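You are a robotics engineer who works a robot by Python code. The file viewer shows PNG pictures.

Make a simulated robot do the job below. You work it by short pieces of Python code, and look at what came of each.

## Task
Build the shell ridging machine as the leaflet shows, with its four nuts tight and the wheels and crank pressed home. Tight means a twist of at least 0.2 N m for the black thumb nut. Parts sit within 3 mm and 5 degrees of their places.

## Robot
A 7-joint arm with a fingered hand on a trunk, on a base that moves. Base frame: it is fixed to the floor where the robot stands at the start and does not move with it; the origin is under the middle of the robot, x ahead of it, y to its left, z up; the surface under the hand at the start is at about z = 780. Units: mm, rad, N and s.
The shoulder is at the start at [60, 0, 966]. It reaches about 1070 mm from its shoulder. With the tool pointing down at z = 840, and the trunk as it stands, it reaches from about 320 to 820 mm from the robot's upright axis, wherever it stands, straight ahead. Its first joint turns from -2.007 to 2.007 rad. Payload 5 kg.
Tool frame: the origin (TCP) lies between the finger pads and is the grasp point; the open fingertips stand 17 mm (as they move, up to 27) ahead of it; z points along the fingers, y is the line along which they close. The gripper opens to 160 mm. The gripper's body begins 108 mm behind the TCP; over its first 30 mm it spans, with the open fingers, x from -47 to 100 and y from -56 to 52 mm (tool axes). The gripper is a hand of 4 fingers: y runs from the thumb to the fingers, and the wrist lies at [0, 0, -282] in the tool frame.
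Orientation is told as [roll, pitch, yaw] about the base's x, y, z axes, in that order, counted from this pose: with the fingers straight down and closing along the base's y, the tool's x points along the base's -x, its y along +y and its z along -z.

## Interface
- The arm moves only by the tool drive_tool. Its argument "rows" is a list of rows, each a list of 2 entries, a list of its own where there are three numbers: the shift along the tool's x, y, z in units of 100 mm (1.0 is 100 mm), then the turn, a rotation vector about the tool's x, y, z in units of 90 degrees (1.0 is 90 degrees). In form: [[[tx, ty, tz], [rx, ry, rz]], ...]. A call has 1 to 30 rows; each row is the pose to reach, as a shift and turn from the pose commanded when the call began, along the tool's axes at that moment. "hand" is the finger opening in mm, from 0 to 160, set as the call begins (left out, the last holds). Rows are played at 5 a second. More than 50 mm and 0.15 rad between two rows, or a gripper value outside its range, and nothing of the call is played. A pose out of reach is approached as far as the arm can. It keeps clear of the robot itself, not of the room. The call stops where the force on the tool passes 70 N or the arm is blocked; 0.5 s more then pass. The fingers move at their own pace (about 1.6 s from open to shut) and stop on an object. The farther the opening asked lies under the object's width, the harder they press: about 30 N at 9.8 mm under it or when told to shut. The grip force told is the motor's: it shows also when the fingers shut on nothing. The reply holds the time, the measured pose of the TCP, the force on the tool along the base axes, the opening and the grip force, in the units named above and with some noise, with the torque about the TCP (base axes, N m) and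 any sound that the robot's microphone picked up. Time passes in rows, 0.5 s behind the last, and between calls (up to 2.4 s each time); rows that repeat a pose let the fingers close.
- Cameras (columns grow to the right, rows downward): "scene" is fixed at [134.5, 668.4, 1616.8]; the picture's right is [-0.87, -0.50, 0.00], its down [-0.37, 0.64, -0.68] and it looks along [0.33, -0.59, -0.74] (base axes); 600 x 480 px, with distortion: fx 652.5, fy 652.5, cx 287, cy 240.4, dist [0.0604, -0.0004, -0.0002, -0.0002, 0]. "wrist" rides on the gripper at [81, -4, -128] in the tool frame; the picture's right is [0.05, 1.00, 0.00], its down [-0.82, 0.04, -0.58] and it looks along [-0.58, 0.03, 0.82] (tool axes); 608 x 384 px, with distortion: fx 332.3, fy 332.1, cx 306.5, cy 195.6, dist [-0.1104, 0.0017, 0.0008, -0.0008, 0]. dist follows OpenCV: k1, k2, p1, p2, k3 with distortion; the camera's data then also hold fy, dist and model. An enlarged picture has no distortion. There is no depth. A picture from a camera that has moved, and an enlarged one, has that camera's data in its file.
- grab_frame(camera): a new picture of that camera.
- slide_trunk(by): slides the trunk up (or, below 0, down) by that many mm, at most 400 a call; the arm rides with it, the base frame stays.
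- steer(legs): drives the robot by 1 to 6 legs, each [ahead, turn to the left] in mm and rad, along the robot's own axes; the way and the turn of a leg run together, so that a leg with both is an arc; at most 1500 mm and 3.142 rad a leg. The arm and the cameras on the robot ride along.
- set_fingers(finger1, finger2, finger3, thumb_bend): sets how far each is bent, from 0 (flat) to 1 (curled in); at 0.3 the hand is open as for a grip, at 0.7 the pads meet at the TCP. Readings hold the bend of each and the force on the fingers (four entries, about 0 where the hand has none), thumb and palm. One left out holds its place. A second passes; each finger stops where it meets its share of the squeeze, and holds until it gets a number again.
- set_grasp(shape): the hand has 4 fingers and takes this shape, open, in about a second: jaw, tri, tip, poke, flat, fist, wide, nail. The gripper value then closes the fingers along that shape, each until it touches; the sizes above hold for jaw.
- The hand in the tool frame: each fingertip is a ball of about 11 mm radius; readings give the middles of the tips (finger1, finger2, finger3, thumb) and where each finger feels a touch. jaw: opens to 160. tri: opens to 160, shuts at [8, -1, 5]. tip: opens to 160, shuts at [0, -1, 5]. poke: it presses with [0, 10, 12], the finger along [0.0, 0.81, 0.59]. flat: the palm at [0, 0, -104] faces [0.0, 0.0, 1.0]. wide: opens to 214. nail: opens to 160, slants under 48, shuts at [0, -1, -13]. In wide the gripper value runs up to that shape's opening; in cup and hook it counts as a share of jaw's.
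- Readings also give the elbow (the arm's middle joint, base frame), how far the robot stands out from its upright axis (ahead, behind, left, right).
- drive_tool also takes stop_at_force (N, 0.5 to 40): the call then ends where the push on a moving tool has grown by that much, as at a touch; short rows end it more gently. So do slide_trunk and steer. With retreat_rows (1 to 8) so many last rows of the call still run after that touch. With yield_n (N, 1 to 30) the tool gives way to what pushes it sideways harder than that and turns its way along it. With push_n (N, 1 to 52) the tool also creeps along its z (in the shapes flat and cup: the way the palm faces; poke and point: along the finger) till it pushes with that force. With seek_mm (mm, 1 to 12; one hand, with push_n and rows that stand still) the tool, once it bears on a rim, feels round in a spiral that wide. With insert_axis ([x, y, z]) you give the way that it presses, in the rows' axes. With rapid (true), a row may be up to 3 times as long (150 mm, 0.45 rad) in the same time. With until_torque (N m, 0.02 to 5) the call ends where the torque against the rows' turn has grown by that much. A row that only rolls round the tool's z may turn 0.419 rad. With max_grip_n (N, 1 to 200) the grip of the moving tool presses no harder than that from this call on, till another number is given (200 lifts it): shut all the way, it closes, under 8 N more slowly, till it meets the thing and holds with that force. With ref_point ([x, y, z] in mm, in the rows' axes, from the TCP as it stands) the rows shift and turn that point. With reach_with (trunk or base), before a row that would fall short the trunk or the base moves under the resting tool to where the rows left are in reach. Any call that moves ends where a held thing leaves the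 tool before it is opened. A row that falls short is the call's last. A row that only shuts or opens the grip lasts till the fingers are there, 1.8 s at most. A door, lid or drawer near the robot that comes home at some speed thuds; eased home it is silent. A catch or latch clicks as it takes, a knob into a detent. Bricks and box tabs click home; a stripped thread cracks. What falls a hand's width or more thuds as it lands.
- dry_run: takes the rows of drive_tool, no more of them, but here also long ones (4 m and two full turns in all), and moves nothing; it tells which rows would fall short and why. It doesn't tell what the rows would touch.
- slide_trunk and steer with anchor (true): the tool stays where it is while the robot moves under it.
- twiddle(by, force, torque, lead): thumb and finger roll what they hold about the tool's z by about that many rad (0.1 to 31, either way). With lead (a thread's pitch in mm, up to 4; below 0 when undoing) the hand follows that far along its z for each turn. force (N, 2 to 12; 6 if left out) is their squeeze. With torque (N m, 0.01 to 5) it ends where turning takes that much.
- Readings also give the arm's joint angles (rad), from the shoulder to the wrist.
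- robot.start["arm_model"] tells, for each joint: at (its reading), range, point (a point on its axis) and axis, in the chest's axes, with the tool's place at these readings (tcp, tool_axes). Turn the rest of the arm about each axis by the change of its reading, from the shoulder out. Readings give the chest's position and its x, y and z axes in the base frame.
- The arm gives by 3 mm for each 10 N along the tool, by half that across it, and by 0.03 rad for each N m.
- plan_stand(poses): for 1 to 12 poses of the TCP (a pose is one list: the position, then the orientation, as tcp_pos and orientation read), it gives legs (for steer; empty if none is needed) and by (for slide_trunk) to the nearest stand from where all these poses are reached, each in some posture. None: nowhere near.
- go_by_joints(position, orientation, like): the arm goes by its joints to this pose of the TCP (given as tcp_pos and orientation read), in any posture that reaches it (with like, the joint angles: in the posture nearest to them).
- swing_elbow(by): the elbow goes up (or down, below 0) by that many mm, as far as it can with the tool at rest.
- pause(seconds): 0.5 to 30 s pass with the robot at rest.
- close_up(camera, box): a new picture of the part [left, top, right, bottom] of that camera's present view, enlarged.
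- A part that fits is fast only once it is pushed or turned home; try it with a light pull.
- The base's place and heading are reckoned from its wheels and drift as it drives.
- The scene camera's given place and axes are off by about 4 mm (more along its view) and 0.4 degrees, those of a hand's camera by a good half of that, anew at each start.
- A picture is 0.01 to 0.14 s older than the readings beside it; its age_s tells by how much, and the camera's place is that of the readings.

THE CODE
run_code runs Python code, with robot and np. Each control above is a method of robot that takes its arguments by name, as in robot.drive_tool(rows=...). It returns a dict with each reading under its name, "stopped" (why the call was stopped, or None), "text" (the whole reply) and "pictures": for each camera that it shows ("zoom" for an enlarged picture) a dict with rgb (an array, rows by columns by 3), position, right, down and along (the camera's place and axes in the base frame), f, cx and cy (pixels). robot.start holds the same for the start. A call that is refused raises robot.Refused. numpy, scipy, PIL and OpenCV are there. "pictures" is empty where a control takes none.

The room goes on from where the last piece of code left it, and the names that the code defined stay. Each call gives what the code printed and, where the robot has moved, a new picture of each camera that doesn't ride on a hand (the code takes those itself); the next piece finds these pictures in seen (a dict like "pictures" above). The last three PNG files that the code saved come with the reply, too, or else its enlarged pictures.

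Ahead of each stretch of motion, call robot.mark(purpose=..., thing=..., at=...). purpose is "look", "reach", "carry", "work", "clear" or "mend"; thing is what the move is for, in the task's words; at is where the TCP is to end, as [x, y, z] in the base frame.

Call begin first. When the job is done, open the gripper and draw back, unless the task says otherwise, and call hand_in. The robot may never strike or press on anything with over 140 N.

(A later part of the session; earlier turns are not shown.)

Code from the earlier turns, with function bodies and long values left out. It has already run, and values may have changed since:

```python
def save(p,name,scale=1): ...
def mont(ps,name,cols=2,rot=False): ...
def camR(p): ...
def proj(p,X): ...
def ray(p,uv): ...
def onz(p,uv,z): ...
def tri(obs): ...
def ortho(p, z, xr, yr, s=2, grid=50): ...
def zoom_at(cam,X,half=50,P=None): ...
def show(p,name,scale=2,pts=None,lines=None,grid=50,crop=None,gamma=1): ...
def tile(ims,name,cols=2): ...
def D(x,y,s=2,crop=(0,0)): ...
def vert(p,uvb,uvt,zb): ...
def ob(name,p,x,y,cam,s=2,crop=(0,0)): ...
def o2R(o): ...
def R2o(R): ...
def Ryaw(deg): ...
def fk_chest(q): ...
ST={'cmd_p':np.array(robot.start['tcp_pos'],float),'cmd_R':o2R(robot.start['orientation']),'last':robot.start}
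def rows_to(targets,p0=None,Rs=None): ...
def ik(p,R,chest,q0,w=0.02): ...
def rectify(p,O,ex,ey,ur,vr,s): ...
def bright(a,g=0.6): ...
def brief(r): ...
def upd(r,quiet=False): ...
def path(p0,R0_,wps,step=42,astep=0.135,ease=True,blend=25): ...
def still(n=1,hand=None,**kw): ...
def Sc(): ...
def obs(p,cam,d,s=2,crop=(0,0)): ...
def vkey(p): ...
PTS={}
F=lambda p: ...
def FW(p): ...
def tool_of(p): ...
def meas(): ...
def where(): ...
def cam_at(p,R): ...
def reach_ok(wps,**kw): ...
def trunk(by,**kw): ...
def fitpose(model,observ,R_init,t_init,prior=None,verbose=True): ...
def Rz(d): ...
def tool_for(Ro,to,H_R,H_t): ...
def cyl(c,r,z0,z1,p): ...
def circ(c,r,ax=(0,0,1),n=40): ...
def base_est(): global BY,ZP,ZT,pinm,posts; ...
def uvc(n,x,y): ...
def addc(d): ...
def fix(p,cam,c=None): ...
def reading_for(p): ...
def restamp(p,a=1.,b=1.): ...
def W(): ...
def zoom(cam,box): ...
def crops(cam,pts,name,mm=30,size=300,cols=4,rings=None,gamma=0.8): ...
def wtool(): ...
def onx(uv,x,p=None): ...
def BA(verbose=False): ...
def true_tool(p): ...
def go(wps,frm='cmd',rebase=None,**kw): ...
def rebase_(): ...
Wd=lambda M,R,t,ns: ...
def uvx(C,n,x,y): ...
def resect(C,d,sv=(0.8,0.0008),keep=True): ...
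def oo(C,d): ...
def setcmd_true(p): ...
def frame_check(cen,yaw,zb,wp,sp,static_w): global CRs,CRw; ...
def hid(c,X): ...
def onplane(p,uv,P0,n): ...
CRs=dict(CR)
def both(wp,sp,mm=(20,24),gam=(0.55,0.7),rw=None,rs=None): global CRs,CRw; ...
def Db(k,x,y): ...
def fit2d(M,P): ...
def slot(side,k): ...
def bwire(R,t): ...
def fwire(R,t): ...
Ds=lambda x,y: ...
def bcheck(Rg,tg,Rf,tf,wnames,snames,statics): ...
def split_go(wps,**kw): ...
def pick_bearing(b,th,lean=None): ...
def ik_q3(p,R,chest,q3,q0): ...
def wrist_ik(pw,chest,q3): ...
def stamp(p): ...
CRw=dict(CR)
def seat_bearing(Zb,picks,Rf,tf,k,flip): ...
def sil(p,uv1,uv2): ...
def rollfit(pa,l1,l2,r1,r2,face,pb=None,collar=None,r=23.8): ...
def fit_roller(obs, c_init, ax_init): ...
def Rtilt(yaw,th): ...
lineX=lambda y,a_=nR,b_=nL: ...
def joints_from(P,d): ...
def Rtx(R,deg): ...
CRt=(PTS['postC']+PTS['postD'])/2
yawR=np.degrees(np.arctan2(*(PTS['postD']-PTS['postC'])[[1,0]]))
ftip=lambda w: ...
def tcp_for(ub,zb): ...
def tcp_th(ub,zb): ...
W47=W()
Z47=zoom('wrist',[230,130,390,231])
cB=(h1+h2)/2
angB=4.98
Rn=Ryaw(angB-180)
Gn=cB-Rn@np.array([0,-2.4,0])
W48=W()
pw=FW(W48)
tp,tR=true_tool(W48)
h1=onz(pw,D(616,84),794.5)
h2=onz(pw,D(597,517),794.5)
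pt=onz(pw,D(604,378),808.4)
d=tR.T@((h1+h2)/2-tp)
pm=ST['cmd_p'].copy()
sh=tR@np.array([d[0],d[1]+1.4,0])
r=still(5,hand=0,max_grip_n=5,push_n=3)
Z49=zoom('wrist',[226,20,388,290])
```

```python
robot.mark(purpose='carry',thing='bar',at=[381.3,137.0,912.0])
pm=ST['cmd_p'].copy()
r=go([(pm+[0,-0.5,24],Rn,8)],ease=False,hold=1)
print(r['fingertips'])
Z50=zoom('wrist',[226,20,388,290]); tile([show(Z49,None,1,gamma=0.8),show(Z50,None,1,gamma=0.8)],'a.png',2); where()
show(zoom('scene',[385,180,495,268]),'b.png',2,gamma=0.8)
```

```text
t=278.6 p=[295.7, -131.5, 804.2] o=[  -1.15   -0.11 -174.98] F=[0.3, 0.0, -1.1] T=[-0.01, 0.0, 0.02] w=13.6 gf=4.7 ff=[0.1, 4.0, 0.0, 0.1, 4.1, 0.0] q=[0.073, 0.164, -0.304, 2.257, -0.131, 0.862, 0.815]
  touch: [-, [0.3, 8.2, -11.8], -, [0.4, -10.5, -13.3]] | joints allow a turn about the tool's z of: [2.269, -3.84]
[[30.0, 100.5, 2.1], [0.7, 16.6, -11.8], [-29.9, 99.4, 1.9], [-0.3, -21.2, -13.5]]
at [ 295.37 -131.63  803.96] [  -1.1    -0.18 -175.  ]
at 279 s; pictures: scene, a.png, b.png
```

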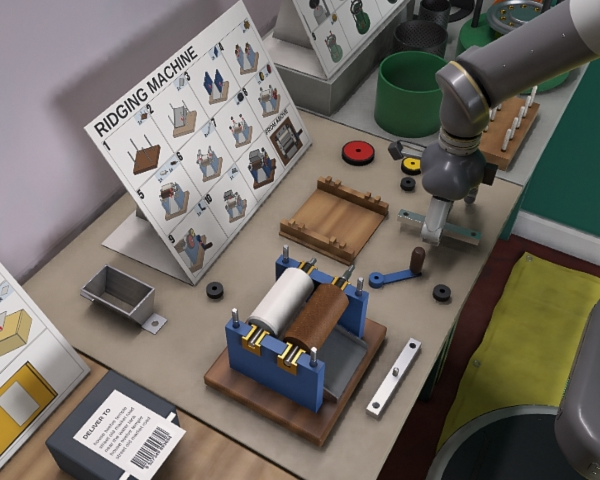

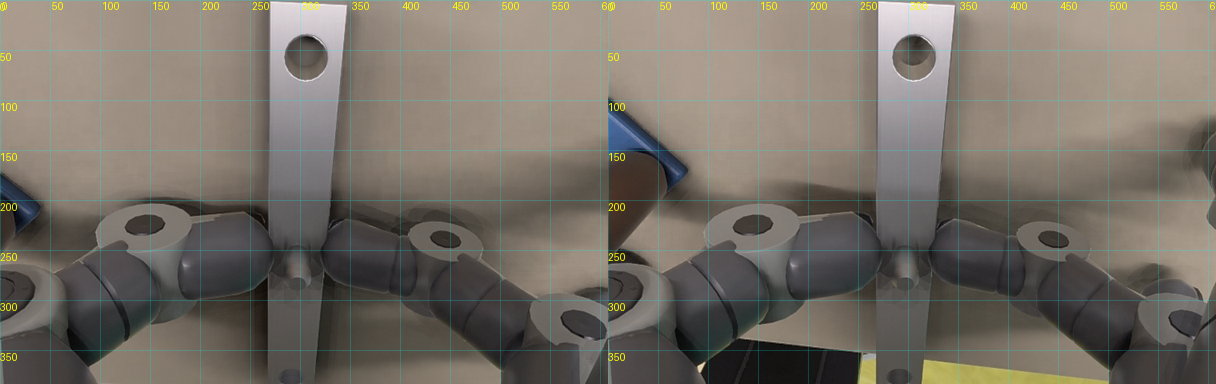

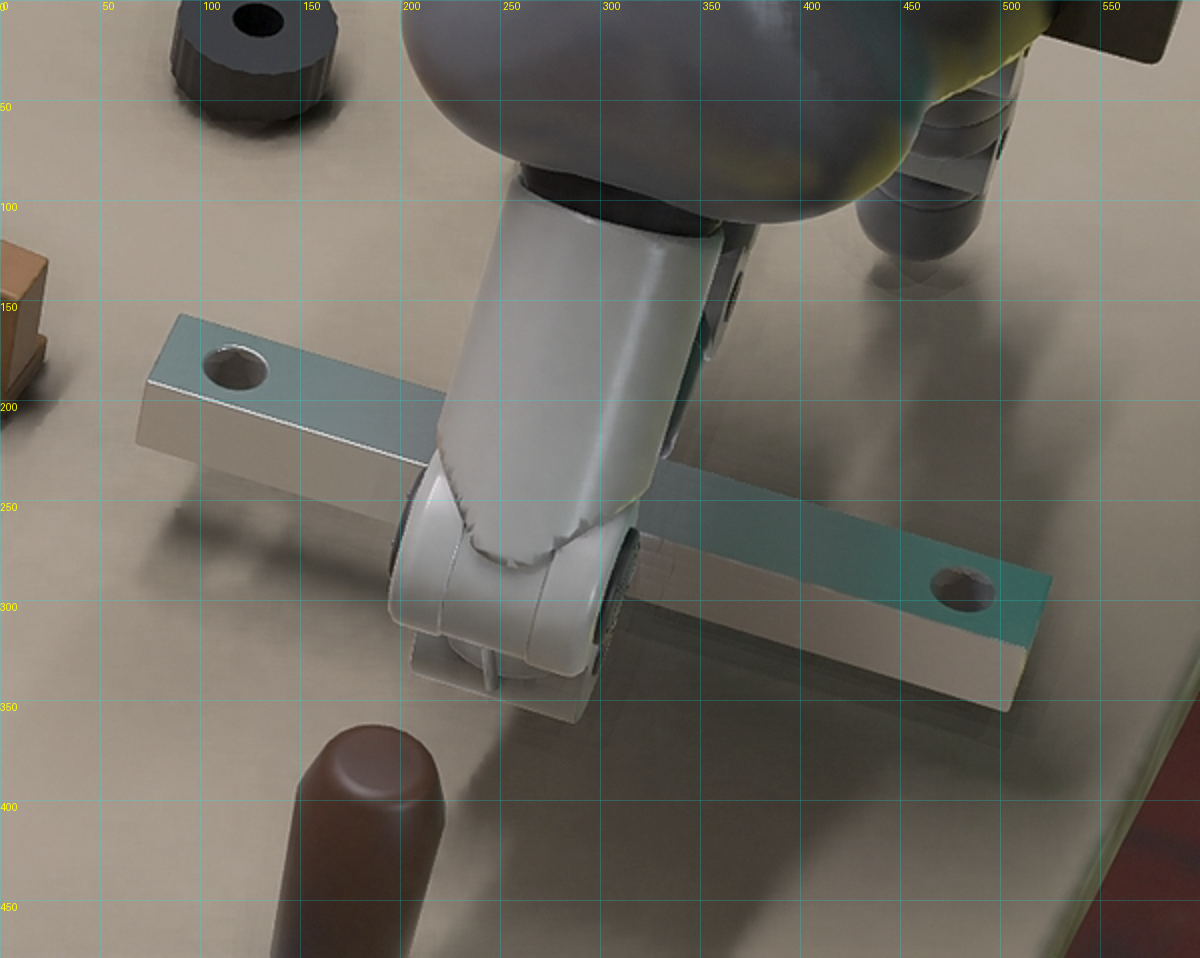

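```python
p49=FW(Z49); t49,R49=true_tool(Z49)
hA=onz(p49,D(612,115),794.5); hB=onz(p49,D(580,754),794.5); print(hA,hB,np.linalg.norm(hA-hB))
hAt=R49.T@(hA-t49); hBt=R49.T@(hB-t49); print(hAt,hBt)
ub=(hA-hB)/np.linalg.norm(hA-hB); Rbar=Rz(np.degrees(np.arctan2(ub[1],ub[0])))
HB_R=R49.T@Rbar; HB_t=(hAt+hBt)/2
T1,R1=tool_for(Rz(yawR),np.r_[CRt[:2],958.0],HB_R,HB_t); print(T1,np.degrees(R2o(R1)))
rebase_(); pm=ST['cmd_p'].copy()
wps=[(pm+[3,0,45],Rn,14),(pm+[15,35,95],Rn,22),(np.array([350,40,950.]),R1,28),(T1+[0,-14,8],R1,20),(T1,R1,8)]
r=split_go(wps,hold=3)
print(r['fingertips'])
Z51=zoom('wrist',[226,20,388,290]); show(Z51,'a.png',2,gamma=0.8); where()
S51=zoom('scene',[255,215,395,327]); show(S51,'b.png',2,gamma=0.8)
```

```text
[ 352.58 -125.92  794.5 ] [ 237.22 -135.31  794.5 ] 115.74912844285129
[ 56.79  -1.63 -12.58] [-58.96  -1.95 -13.03]
[382.44 134.37 945.24] [  1.3    0.22 179.01]
t=283.1 p=[382.5, 134.2, 945.4] o=[  1.15   0.06 179.05] F=[-1.2, -0.1, -1.0] T=[0.0, 0.01, -0.02] w=13.6 gf=4.7 ff=[0.0, 4.1, 0.0, 0.0, 3.9, 0.0] q=[-0.288, 0.152, 0.014, 1.845, -0.408, 1.358, 1.513]
  mean force: [0.04, 0.07, -1.27] | touch: [-, [-0.4, 7.5, -11.3], -, [-0.2, -10.3, -14.2]] | joints allow a turn about the tool's z of: [1.571, -4.538]
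[[30.0, 100.5, 2.1], [0.7, 16.6, -11.8], [-29.9, 99.4, 1.9], [-0.3, -21.2, -13.5]]
at [382.14 134.26 945.68] [  1.21   0.09 179.08]
at 283 s; pictures: scene, a.png, b.png
```

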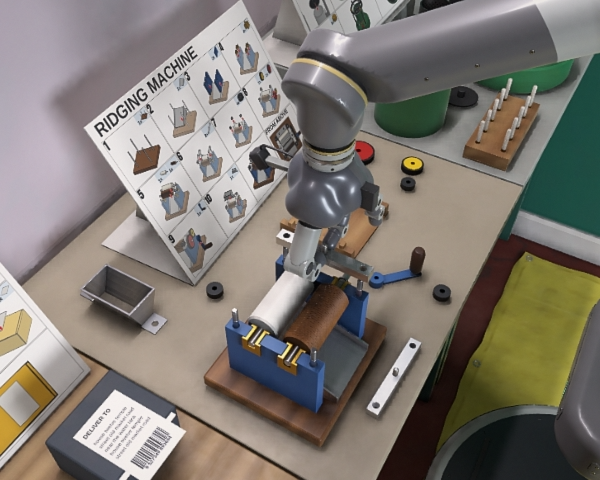

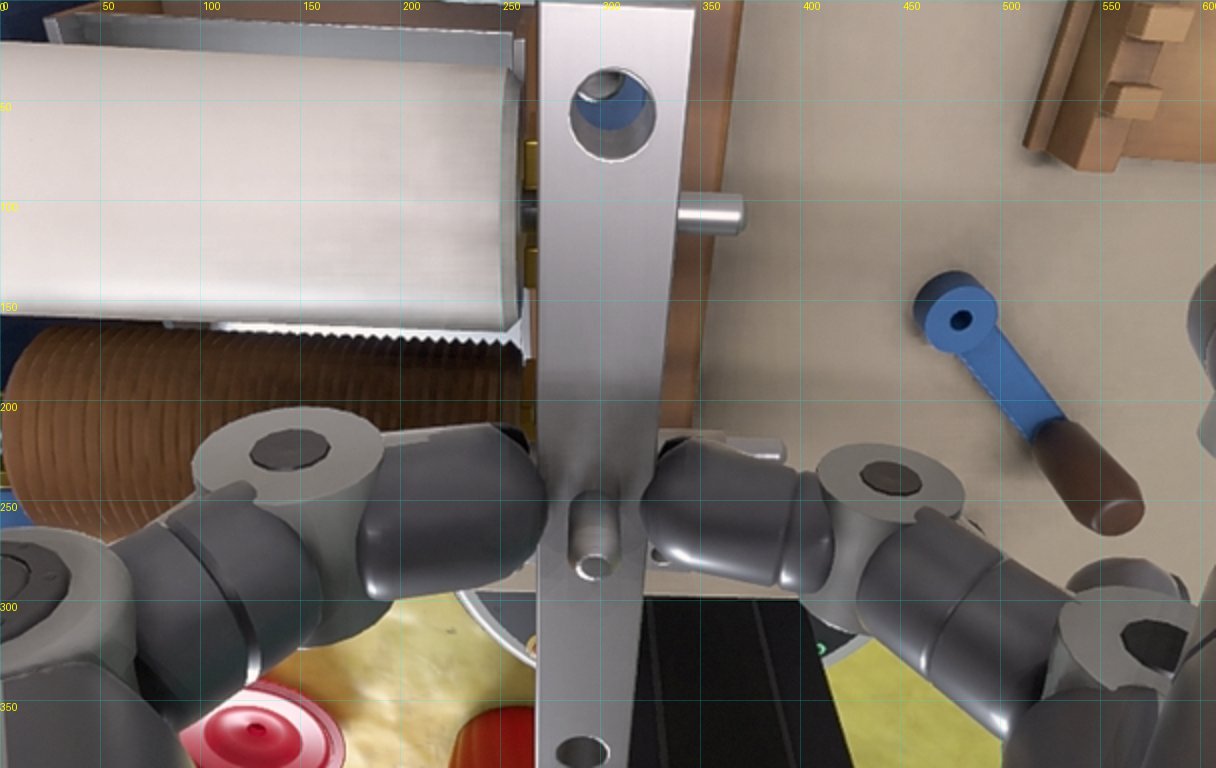

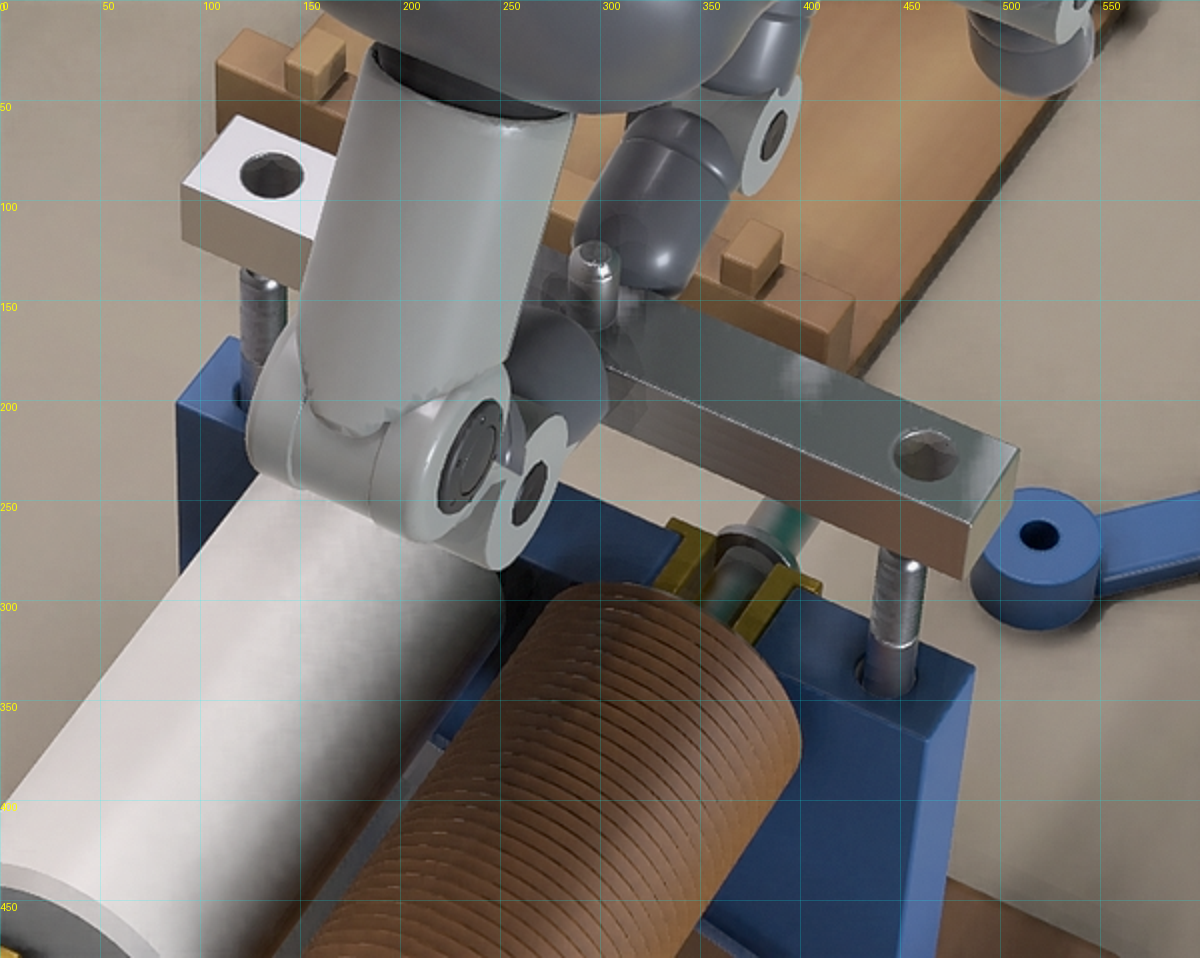

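```python
t51,R51=true_tool(Z51); hA_=t51+R51@hAt; hB_=t51+R51@hBt; print(hA_,hB_)
both({'postA':PTS['postA'],'postB':PTS['postB'],'hA':hA_,'hB':hB_,'nutC':PTS['nutC'],'bar1_h1':PTS['bar1_h1'],'nutB':PTS['nutB'],'footD':np.r_[PTS['postD'][:2],906.4]},{'hA':hA_,'hB':hB_,'postB':PTS['postB'],'postA':PTS['postA']})
```

```text
[438.93 135.25 958.32] [323.2  137.44 958.57]
at 283 s; pictures: c.png
```

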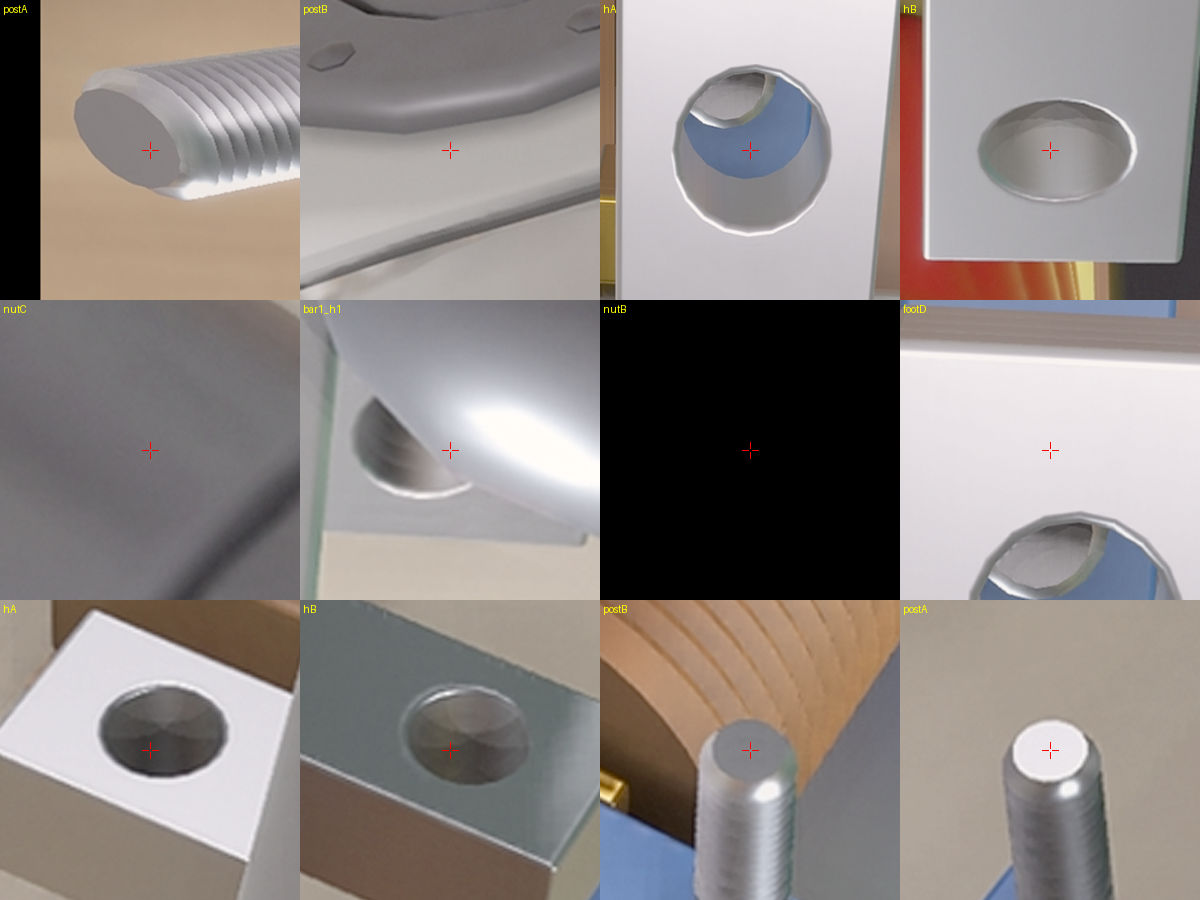

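```python
CRw['postD']=CRw['hA']
resect(CRw,{'postA':(128,137),'bar1_h1':(421,443),'postD':(731,84)},keep=False)
for n,a,b in [('hA',(752,150),(164,730)),('hB',(1057,150),(466,734))]:
    print(n,tri([(FW(CRw[n][0]),uvx(CRw,n,*a)),(F(CRs[n][0]),uvx(CRs,n,*b))]))
t51,R51=true_tool(Z51); print(t51+R51@hAt,t51+R51@hBt,PTS['postD'],PTS['postC'])
```

```text
view [0.95 0.42 0.11] [ 0.01 -0.1   0.06] res [ 0.01  0.2   0.34  0.02 -0.27 -0.27]
hA (array([438.61, 133.92, 959.51]), array([0.2, 0.2]))
hB (array([322.76, 135.58, 958.8 ]), array([0.1, 0.1]))
[438.55 134.15 958.5 ] [322.82 136.12 958.77] [439.31 135.3  938.68] [323.38 137.64 938.67]
at 283 s; pictures: none, as the robot has not moved
```

```python
pm,Rm=ST['cmd_p'].copy(),ST['cmd_R'].copy(); R2=Rz(-0.25)@Rm
r=go([(pm+[0.7,1.7,-2],R2,2),(pm+[0.7,1.7,-13],R2,3)],ease=False,stop_at_force=3)
Z52=zoom('wrist',[226,20,388,290]); tile([show(Z51,None,1,gamma=0.8),show(Z52,None,1,gamma=0.8)],'a.png',2); where()
```

```text
t=284.7 p=[382.7, 135.5, 931.9] o=[  1.15   0.06 179.05] F=[0.8, -0.9, -1.5] T=[-0.02, -0.02, -0.03] w=12.8 gf=5.1 ff=[0.1, 4.2, 0.0, 0.0, 3.6, 0.0] q=[-0.291, 0.166, 0.016, 1.866, -0.394, 1.316, 1.536]
  touch: [-, [-0.4, 6.6, -11.2], -, [-0.9, -10.5, -11.3]] | joints allow a turn about the tool's z of: [1.396, -4.538]
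at [382.07 136.18 932.17] [  1.21   0.03 179.1 ]
at 285 s; pictures: scene, a.png
```

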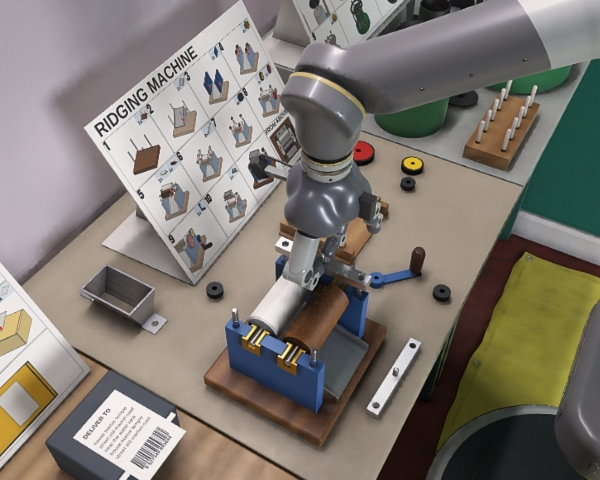

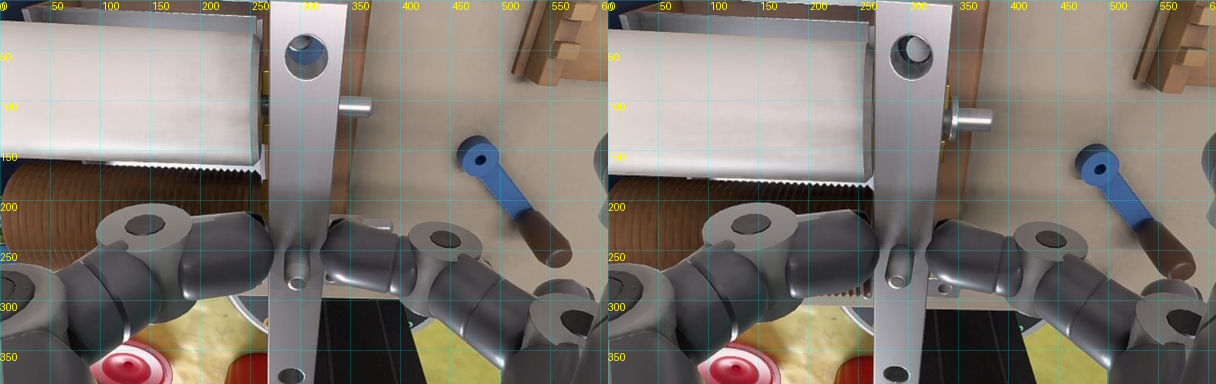

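```python
pm,Rm=ST['cmd_p'].copy(),ST['cmd_R'].copy()
r=go([(pm+[0.2,-0.8,-3],Rm,3),(pm+[0.2,-0.8,-19],Rm,4)],ease=False,stop_at_force=3)
Z53=zoom('wrist',[226,20,388,290]); show(Z53,'a.png',1,gamma=0.8); where()
S53=zoom('scene',[255,215,395,327]); show(S53,'b.png',2,gamma=0.8)
```

```text
t=286.3 p=[382.7, 135.4, 915.2] o=[  1.15  -0.06 179.05] F=[1.1, 0.5, 0.5] T=[0.02, 0.06, -0.02] w=13.3 gf=5.1 ff=[0.0, 4.6, 0.0, 0.0, 4.9, 0.1] q=[-0.29, 0.185, 0.014, 1.888, -0.377, 1.264, 1.552]
  touch: [-, [-0.3, 6.8, -12.0], -, [0.8, -10.9, -11.8]] | joints allow a turn about the tool's z of: [1.396, -4.712]
at [383.04 135.57 914.6 ] [  1.18  -0.02 179.11]
at 286 s; pictures: scene, a.png, b.png
```

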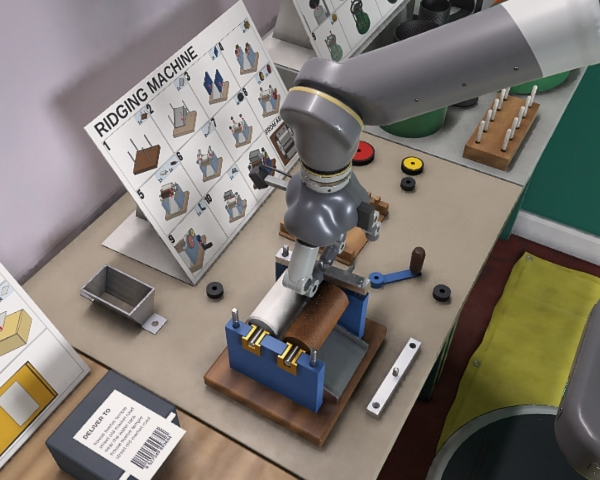

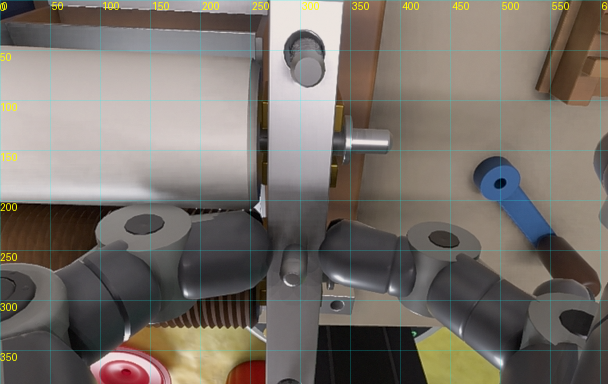

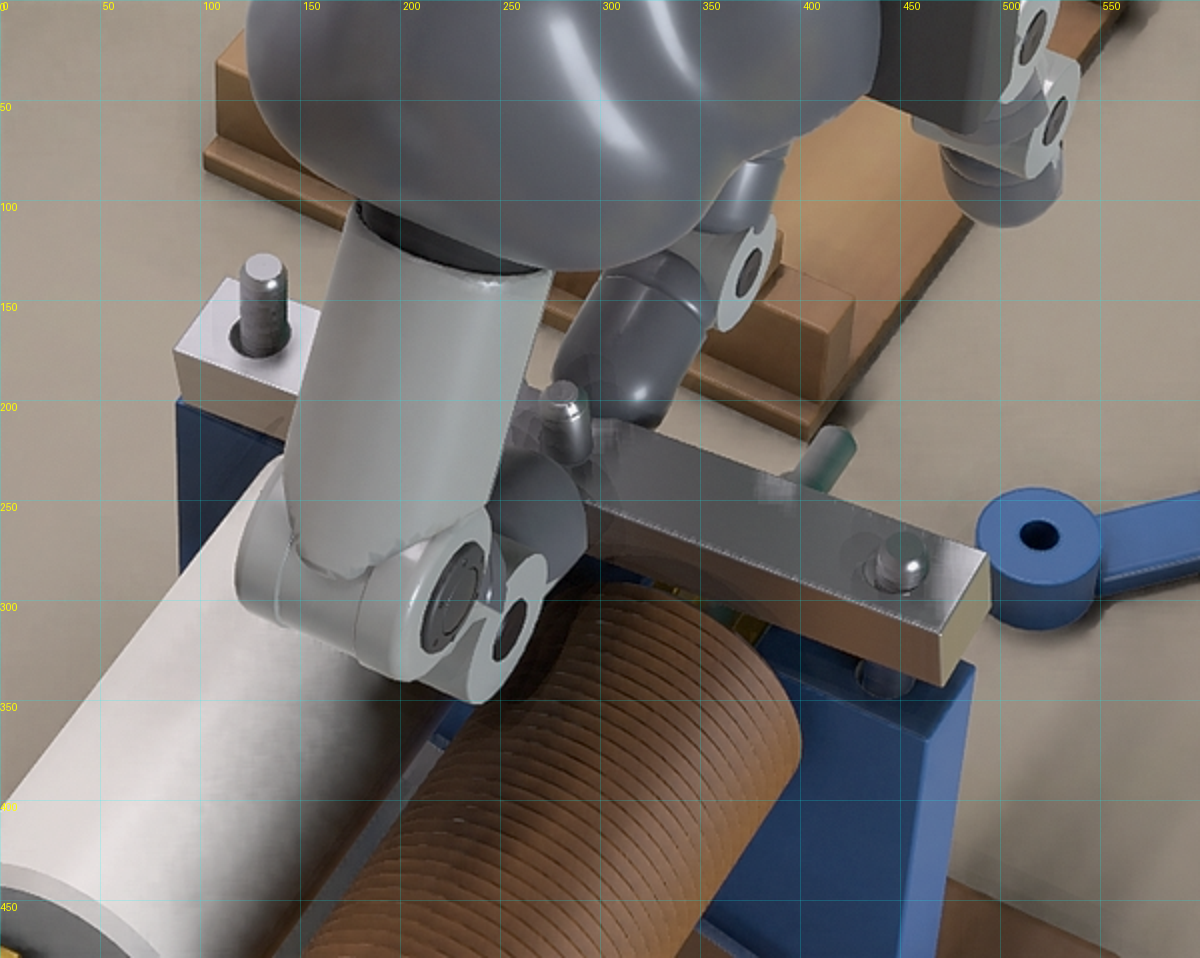

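```python
robot.mark(purpose='clear',thing='bar',at=[382.0,135.0,960.0])
r=still(2,hand=30)
Z54=zoom('wrist',[226,20,388,290]); show(Z54,'a.png',1,gamma=0.8); where()
S54=zoom('scene',[255,215,395,327]); show(S54,'b.png',2,gamma=0.8)
```

```text
t=288.0 p=[383.1, 135.2, 913.2] o=[  1.15   0.06 179.05] F=[-0.2, -0.4, 0.7] T=[-0.01, 0.03, -0.02] w=30.1 gf=0.1 ff=[0.0, 0.1, 0.0, 0.0, 0.0, 0.0] q=[-0.29, 0.183, 0.014, 1.892, -0.375, 1.26, 1.553]
  mean force: [0.43, 0.07, 0.05] | joints allow a turn about the tool's z of: [1.396, -4.712]
at [383.   135.58 913.45] [  1.18   0.13 179.14]
at 288 s; pictures: scene, a.png, b.png
```

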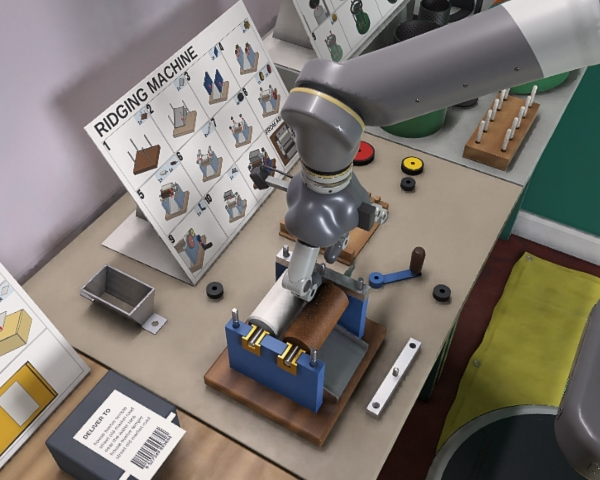

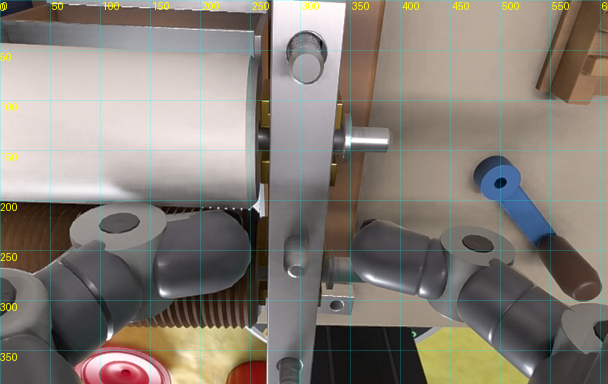

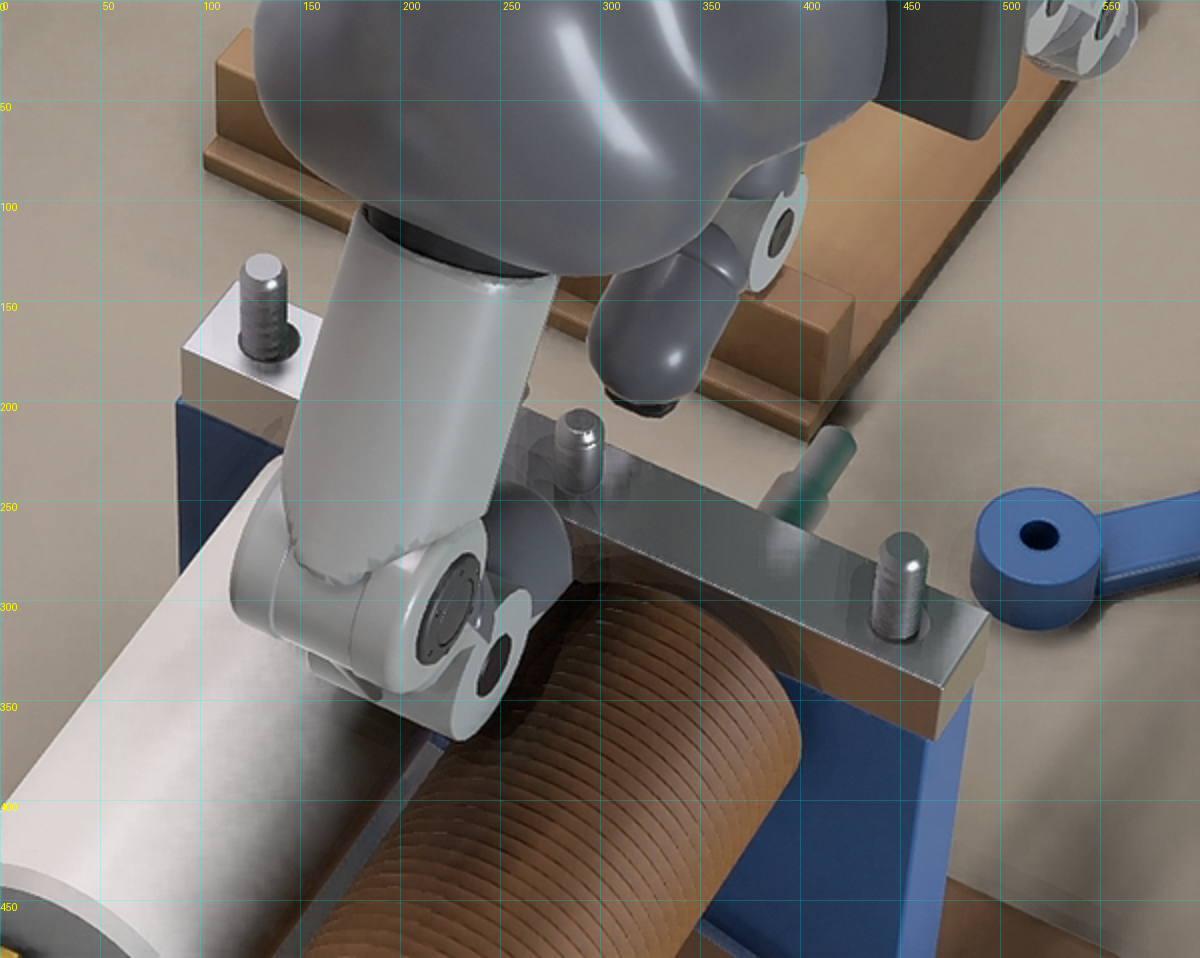

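```python
b1c=np.array([246.55,160.05]); 
for yw in [-258,-254,-250]:
    Rb1=Rtx(Ryaw(yw),-4.5); G1=np.r_[b1c,805.6]-Rb1@np.array([0,-1,4.4]); pm=ST['cmd_p'].copy()
    wps=[(pm+[0,0,55],ST['cmd_R'],25),(np.array([290,145,975.]),Rtx(Ryaw(-220),-3),30),(G1+[-10,0,120],Rb1,30),(G1,Rb1,30)]
    print(yw,G1); go(wps,dry=True)
```

```text
-258 [245.91 159.91 810.06]
18 rows; every row is in reach
fingertips at the last pose, as now bent (base frame): [[133.0, 105.0, 833.0], [221.0, 154.0, 824.0], [119.0, 163.0, 835.0], [274.0, 165.0, 822.0]]
-254 [245.92 159.87 810.06]
17 rows; every row is in reach
fingertips at the last pose, as now bent (base frame): [[137.0, 97.0, 833.0], [221.0, 152.0, 824.0], [119.0, 154.0, 835.0], [273.0, 167.0, 822.0]]
-250 [245.94 159.83 810.06]
17 rows; every row is in reach
fingertips at the last pose, as now bent (base frame): [[142.0, 89.0, 833.0], [222.0, 151.0, 824.0], [120.0, 146.0, 835.0], [273.0, 169.0, 822.0]]
at 288 s; pictures: scene
```

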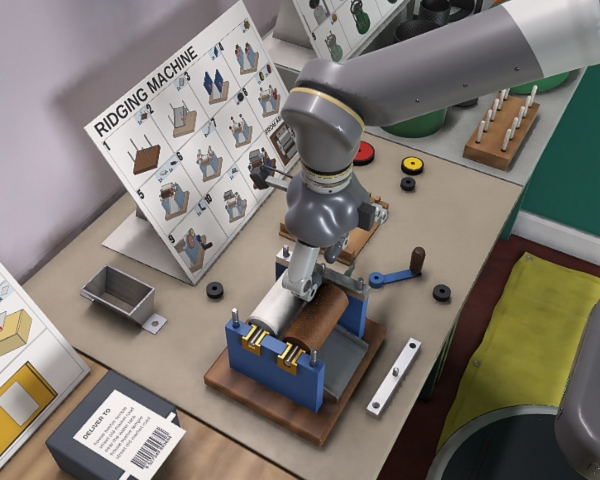

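```python
Rb1=Rtx(Ryaw(-256),-4.5); G1=np.r_[b1c,805.6]-Rb1@np.array([0,-1,4.4]); rebase_(); pm=ST['cmd_p'].copy()
go([(pm+[0,0,30],ST['cmd_R'],20),(pm+[-15,2,62],Rtx(Ryaw(-188),-1.5),25)],quiet=True)
r=upd(robot.set_grasp(shape='tip'))
robot.mark(purpose='reach',thing='bar',at=list(G1))
wps=[(np.array([290,150,978.]),Rtx(Ryaw(-228),-3),30),(G1+[-8,0,120],Rb1,30),(G1+[0,0,28],Rb1,25)]
r=split_go(wps,hand=17,hold=3,max_grip_n=8)
print(r['fingertips'])
W55=W(); show(W55,'a.png',2,gamma=0.8); where()
S55=zoom('scene',[255,255,445,407]); show(S55,'b.png',2,gamma=0.8)
```

```text
t=290.2 p=[367.6, 136.9, 975.9] o=[  1.38   0.   171.66] F=[0.3, -0.5, -0.8] T=[-0.01, -0.03, -0.01] w=158.7 gf=0.1 ff=[0.0, 0.0, 0.0, 0.0, 0.0, 0.1] q=[-0.307, 0.101, 0.01, 1.827, -0.442, 1.452, 1.621]
t=298.4 p=[246.8, 159.0, 838.4] o=[  4.53  -0.06 103.82] F=[-0.5, 0.1, -0.4] T=[-0.01, -0.02, 0.03] w=15.7 gf=0.1 ff=[0.0, 0.1, 0.0, 0.0, 0.0, 0.0] q=[-1.63, 1.424, -1.901, 2.271, 0.396, 2.208, 1.414]
  mean force: [0.1, -0.26, -0.12] | joints allow a turn about the tool's z of: [2.094, -5.934]
[[29.3, 124.1, -13.9], [-0.3, 18.3, 6.6], [-29.0, 123.4, -13.2], [-0.3, -22.1, 3.8]]
at [247.03 159.52 837.93] [  4.56  -0.04 103.91]
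at 298 s; pictures: scene, a.png, b.png
```

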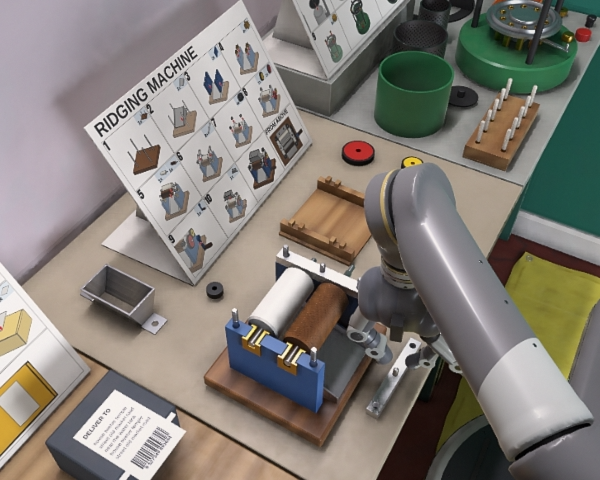

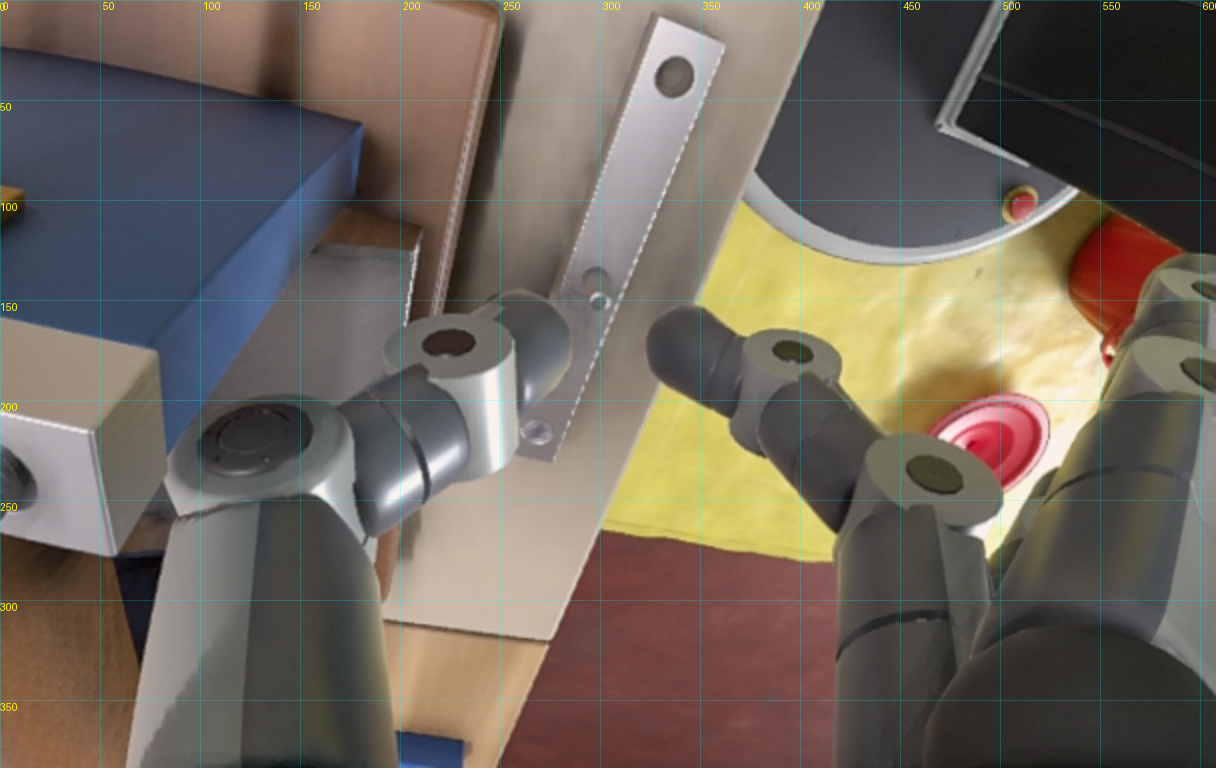

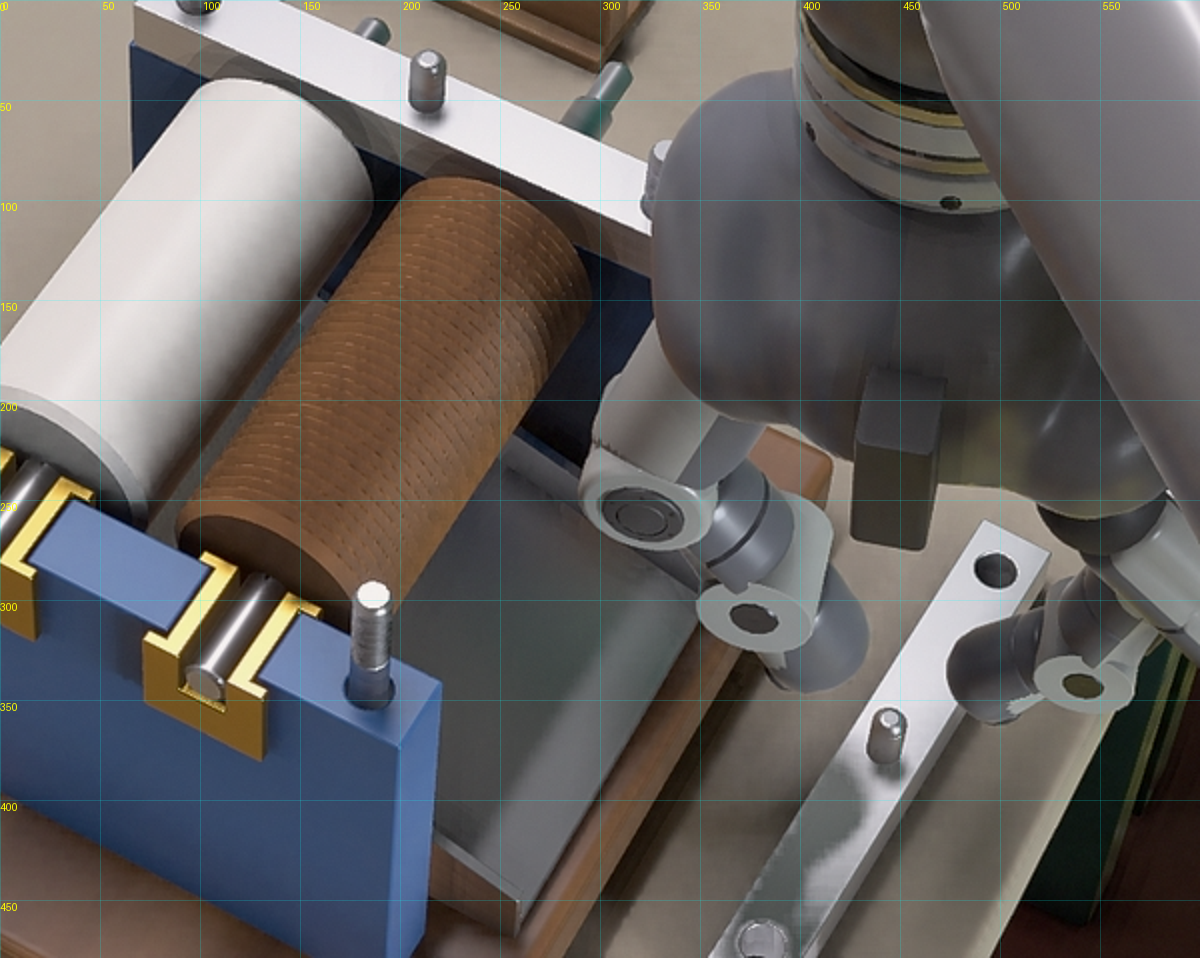

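```python
print(ST['last']['elbow'],ST['last']['chest position'])
PTS['bar1_h2']=np.array([250.29,217.9,794.47]); PTS['pin1']=np.array([246.5,160.05,808.4])
both({k:PTS[k] for k in ['bar1_h1','bar1_h2','pin1','postC']},{k:PTS[k] for k in ['bar1_h1','bar1_h2','pin1','postB']})
```

```text
[-52.3, 381.7, 1042.1] [-129.1, 0.4, 977.3]
at 298 s; pictures: c.png
```

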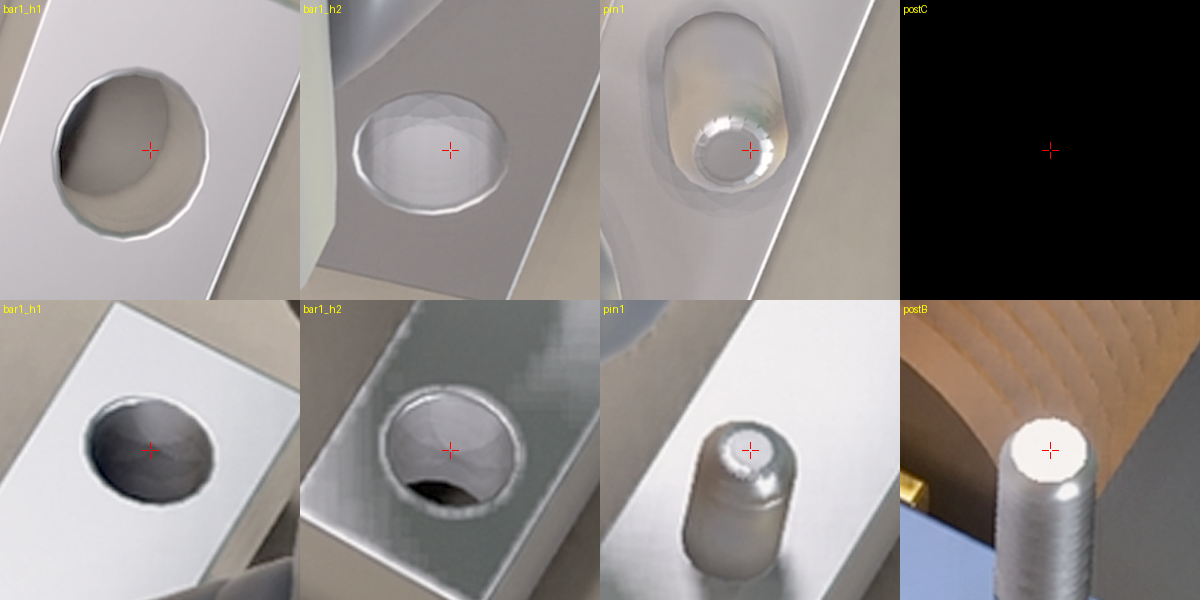

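```python
print(tri([(FW(CRw['pin1'][0]),uvx(CRw,'pin1',733,155)),(F(CRs['pin1'][0]),uvx(CRs,'pin1',746,452))]))
resect(CRw,{'bar1_h1':(131,153),'bar1_h2':(431,153)},keep=False)
X,res=tri([(FW(CRw['pin1'][0]),uvx(CRw,'pin1',733,155)),(F(CRs['pin1'][0]),uvx(CRs,'pin1',746,452))]); print('pin top',X,res)
setcmd_true(CRw['pin1'][0]); print(ST['cmd_p'])
Rb1=Rtx(Ryaw(-256),-5.0); G1=np.r_[b1c,804.9]-Rb1@np.array([-0.2,-1.5,4.7]); print(G1)
r=go([(G1+[0,0,8],Rb1,10),(G1,Rb1,3)],ease=False,hold=3,stop_at_force=4)
print(r['fingertips'])
both({k:PTS[k] for k in ['bar1_h1','bar1_h2','pin1']},{'pin1':PTS['pin1']-[0,0,4]},mm=(24,60))
```

```text
(array([247.1 , 160.55, 808.45]), array([0.42, 0.42]))
view [ 1.19 -0.18 -0.02] [-0.   -0.01 -0.  ] res [ 0.04 -0.    0.03 -0.01]
pin top [246.53 160.27 808.33] [0.19 0.19]
[245.9  159.01 837.94]
[245.55 159.59 809.71]
t=300.5 p=[247.3, 160.1, 811.4] o=[  5.04   0.23 103.88] F=[0.3, 0.2, -0.1] T=[-0.01, 0.02, 0.01] w=15.7 gf=0.0 ff=[0.1, 0.1, 0.1, 0.1, 0.0, 0.1] q=[-1.627, 1.48, -1.848, 2.29, 0.464, 2.204, 1.412]
  mean force: [-0.02, 0.04, -0.08] | joints allow a turn about the tool's z of: [2.094, -5.934]
[[29.8, 123.5, -15.4], [-0.3, 18.3, 6.6], [-30.3, 124.5, -15.2], [-0.3, -22.1, 3.8]]
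at 301 s; pictures: scene, c.png
```

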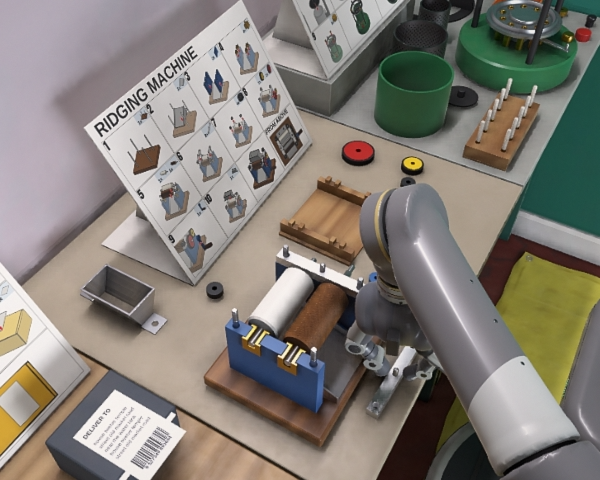

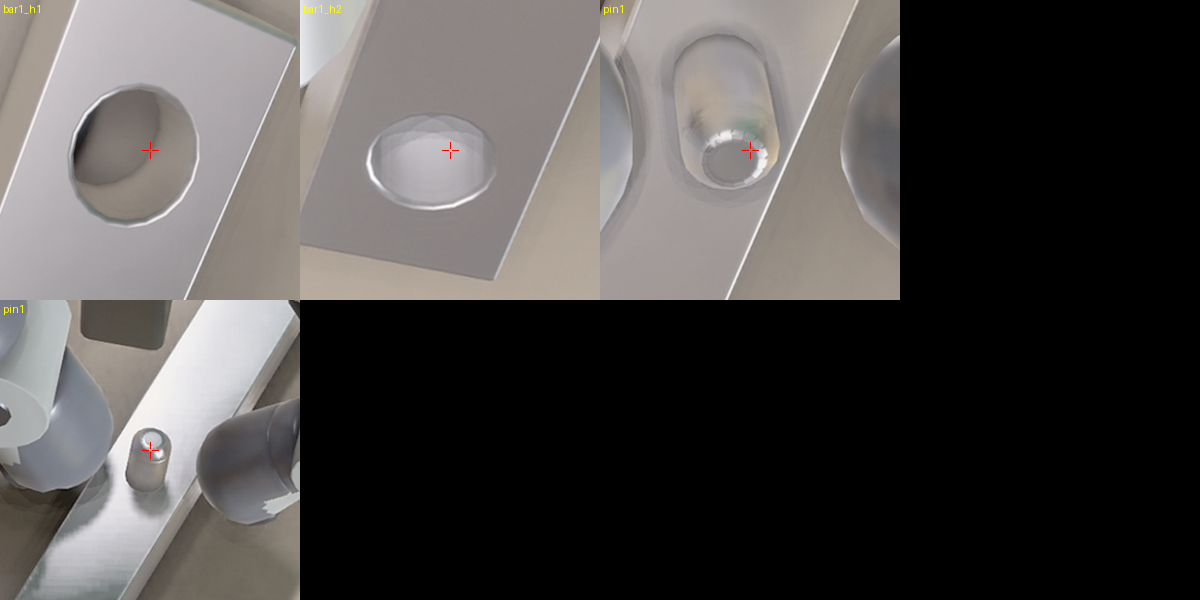

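```python
PTS['pin1']=np.array([246.53,160.15,808.35])
resect(CRw,{'bar1_h1':(134,155),'bar1_h2':(432,162),'pin1':(733,160)},keep=False)
tp,tR=true_tool(CRw['pin1'][0]); print(tp,G1,G1-tp)
print('balls',tp+tR@np.array([-0.2,18.3,6.2]),tp+tR@np.array([-0.2,-22.1,3.5]))
print('pin in tool',tR.T@(np.r_[b1c,804.9]-tp))
```

```text
view [ 1.29 -0.73  0.66] [-0.01 -0.01 -0.01] res [ 0.05  0.06  0.04 -0.09 -0.02 -0.02]
[245.83 159.86 810.39] [245.55 159.59 809.71] [-0.29 -0.27 -0.68]
balls [227.56 155.52 805.82] [266.86 165.26 804.96]
pin in tool [-0.03 -1.22  5.4 ]
at 301 s; pictures: none, as the robot has not moved
```

```python
pm,Rm=ST['cmd_p'].copy(),ST['cmd_R'].copy()
r=go([(pm+[-0.1,0,-1.4],Rm,2)],ease=False,hold=4,hand=0,max_grip_n=8)
print(r['fingertips'])
Z56=zoom('wrist',[226,10,388,280]); show(Z56,'a.png',2,gamma=0.8); where()
show(zoom('scene',[365,345,435,401]),'b.png',1.5,gamma=0.8)
```

```text
t=302.0 p=[245.5, 160.7, 809.8] o=[  5.04   0.23 103.88] F=[0.7, -0.6, 0.6] T=[0.0, -0.03, -0.01] w=4.3 gf=3.7 ff=[0.0, 3.9, 0.0, 0.1, 4.8, 0.0] q=[-1.627, 1.482, -1.847, 2.293, 0.468, 2.203, 1.412]
  mean force: [0.19, -0.01, 1.0] | touch: [-, [0.5, 4.0, 6.1], -, [0.2, -6.2, 7.8]] | joints allow a turn about the tool's z of: [2.094, -5.934]
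[[30.2, 110.9, -3.6], [-0.2, 13.3, 6.4], [-30.3, 110.9, -3.6], [0.0, -15.6, 3.5]]
at [245.42 160.95 809.76] [  5.1    0.26 103.96]
at 302 s; pictures: scene, a.png, b.png
```

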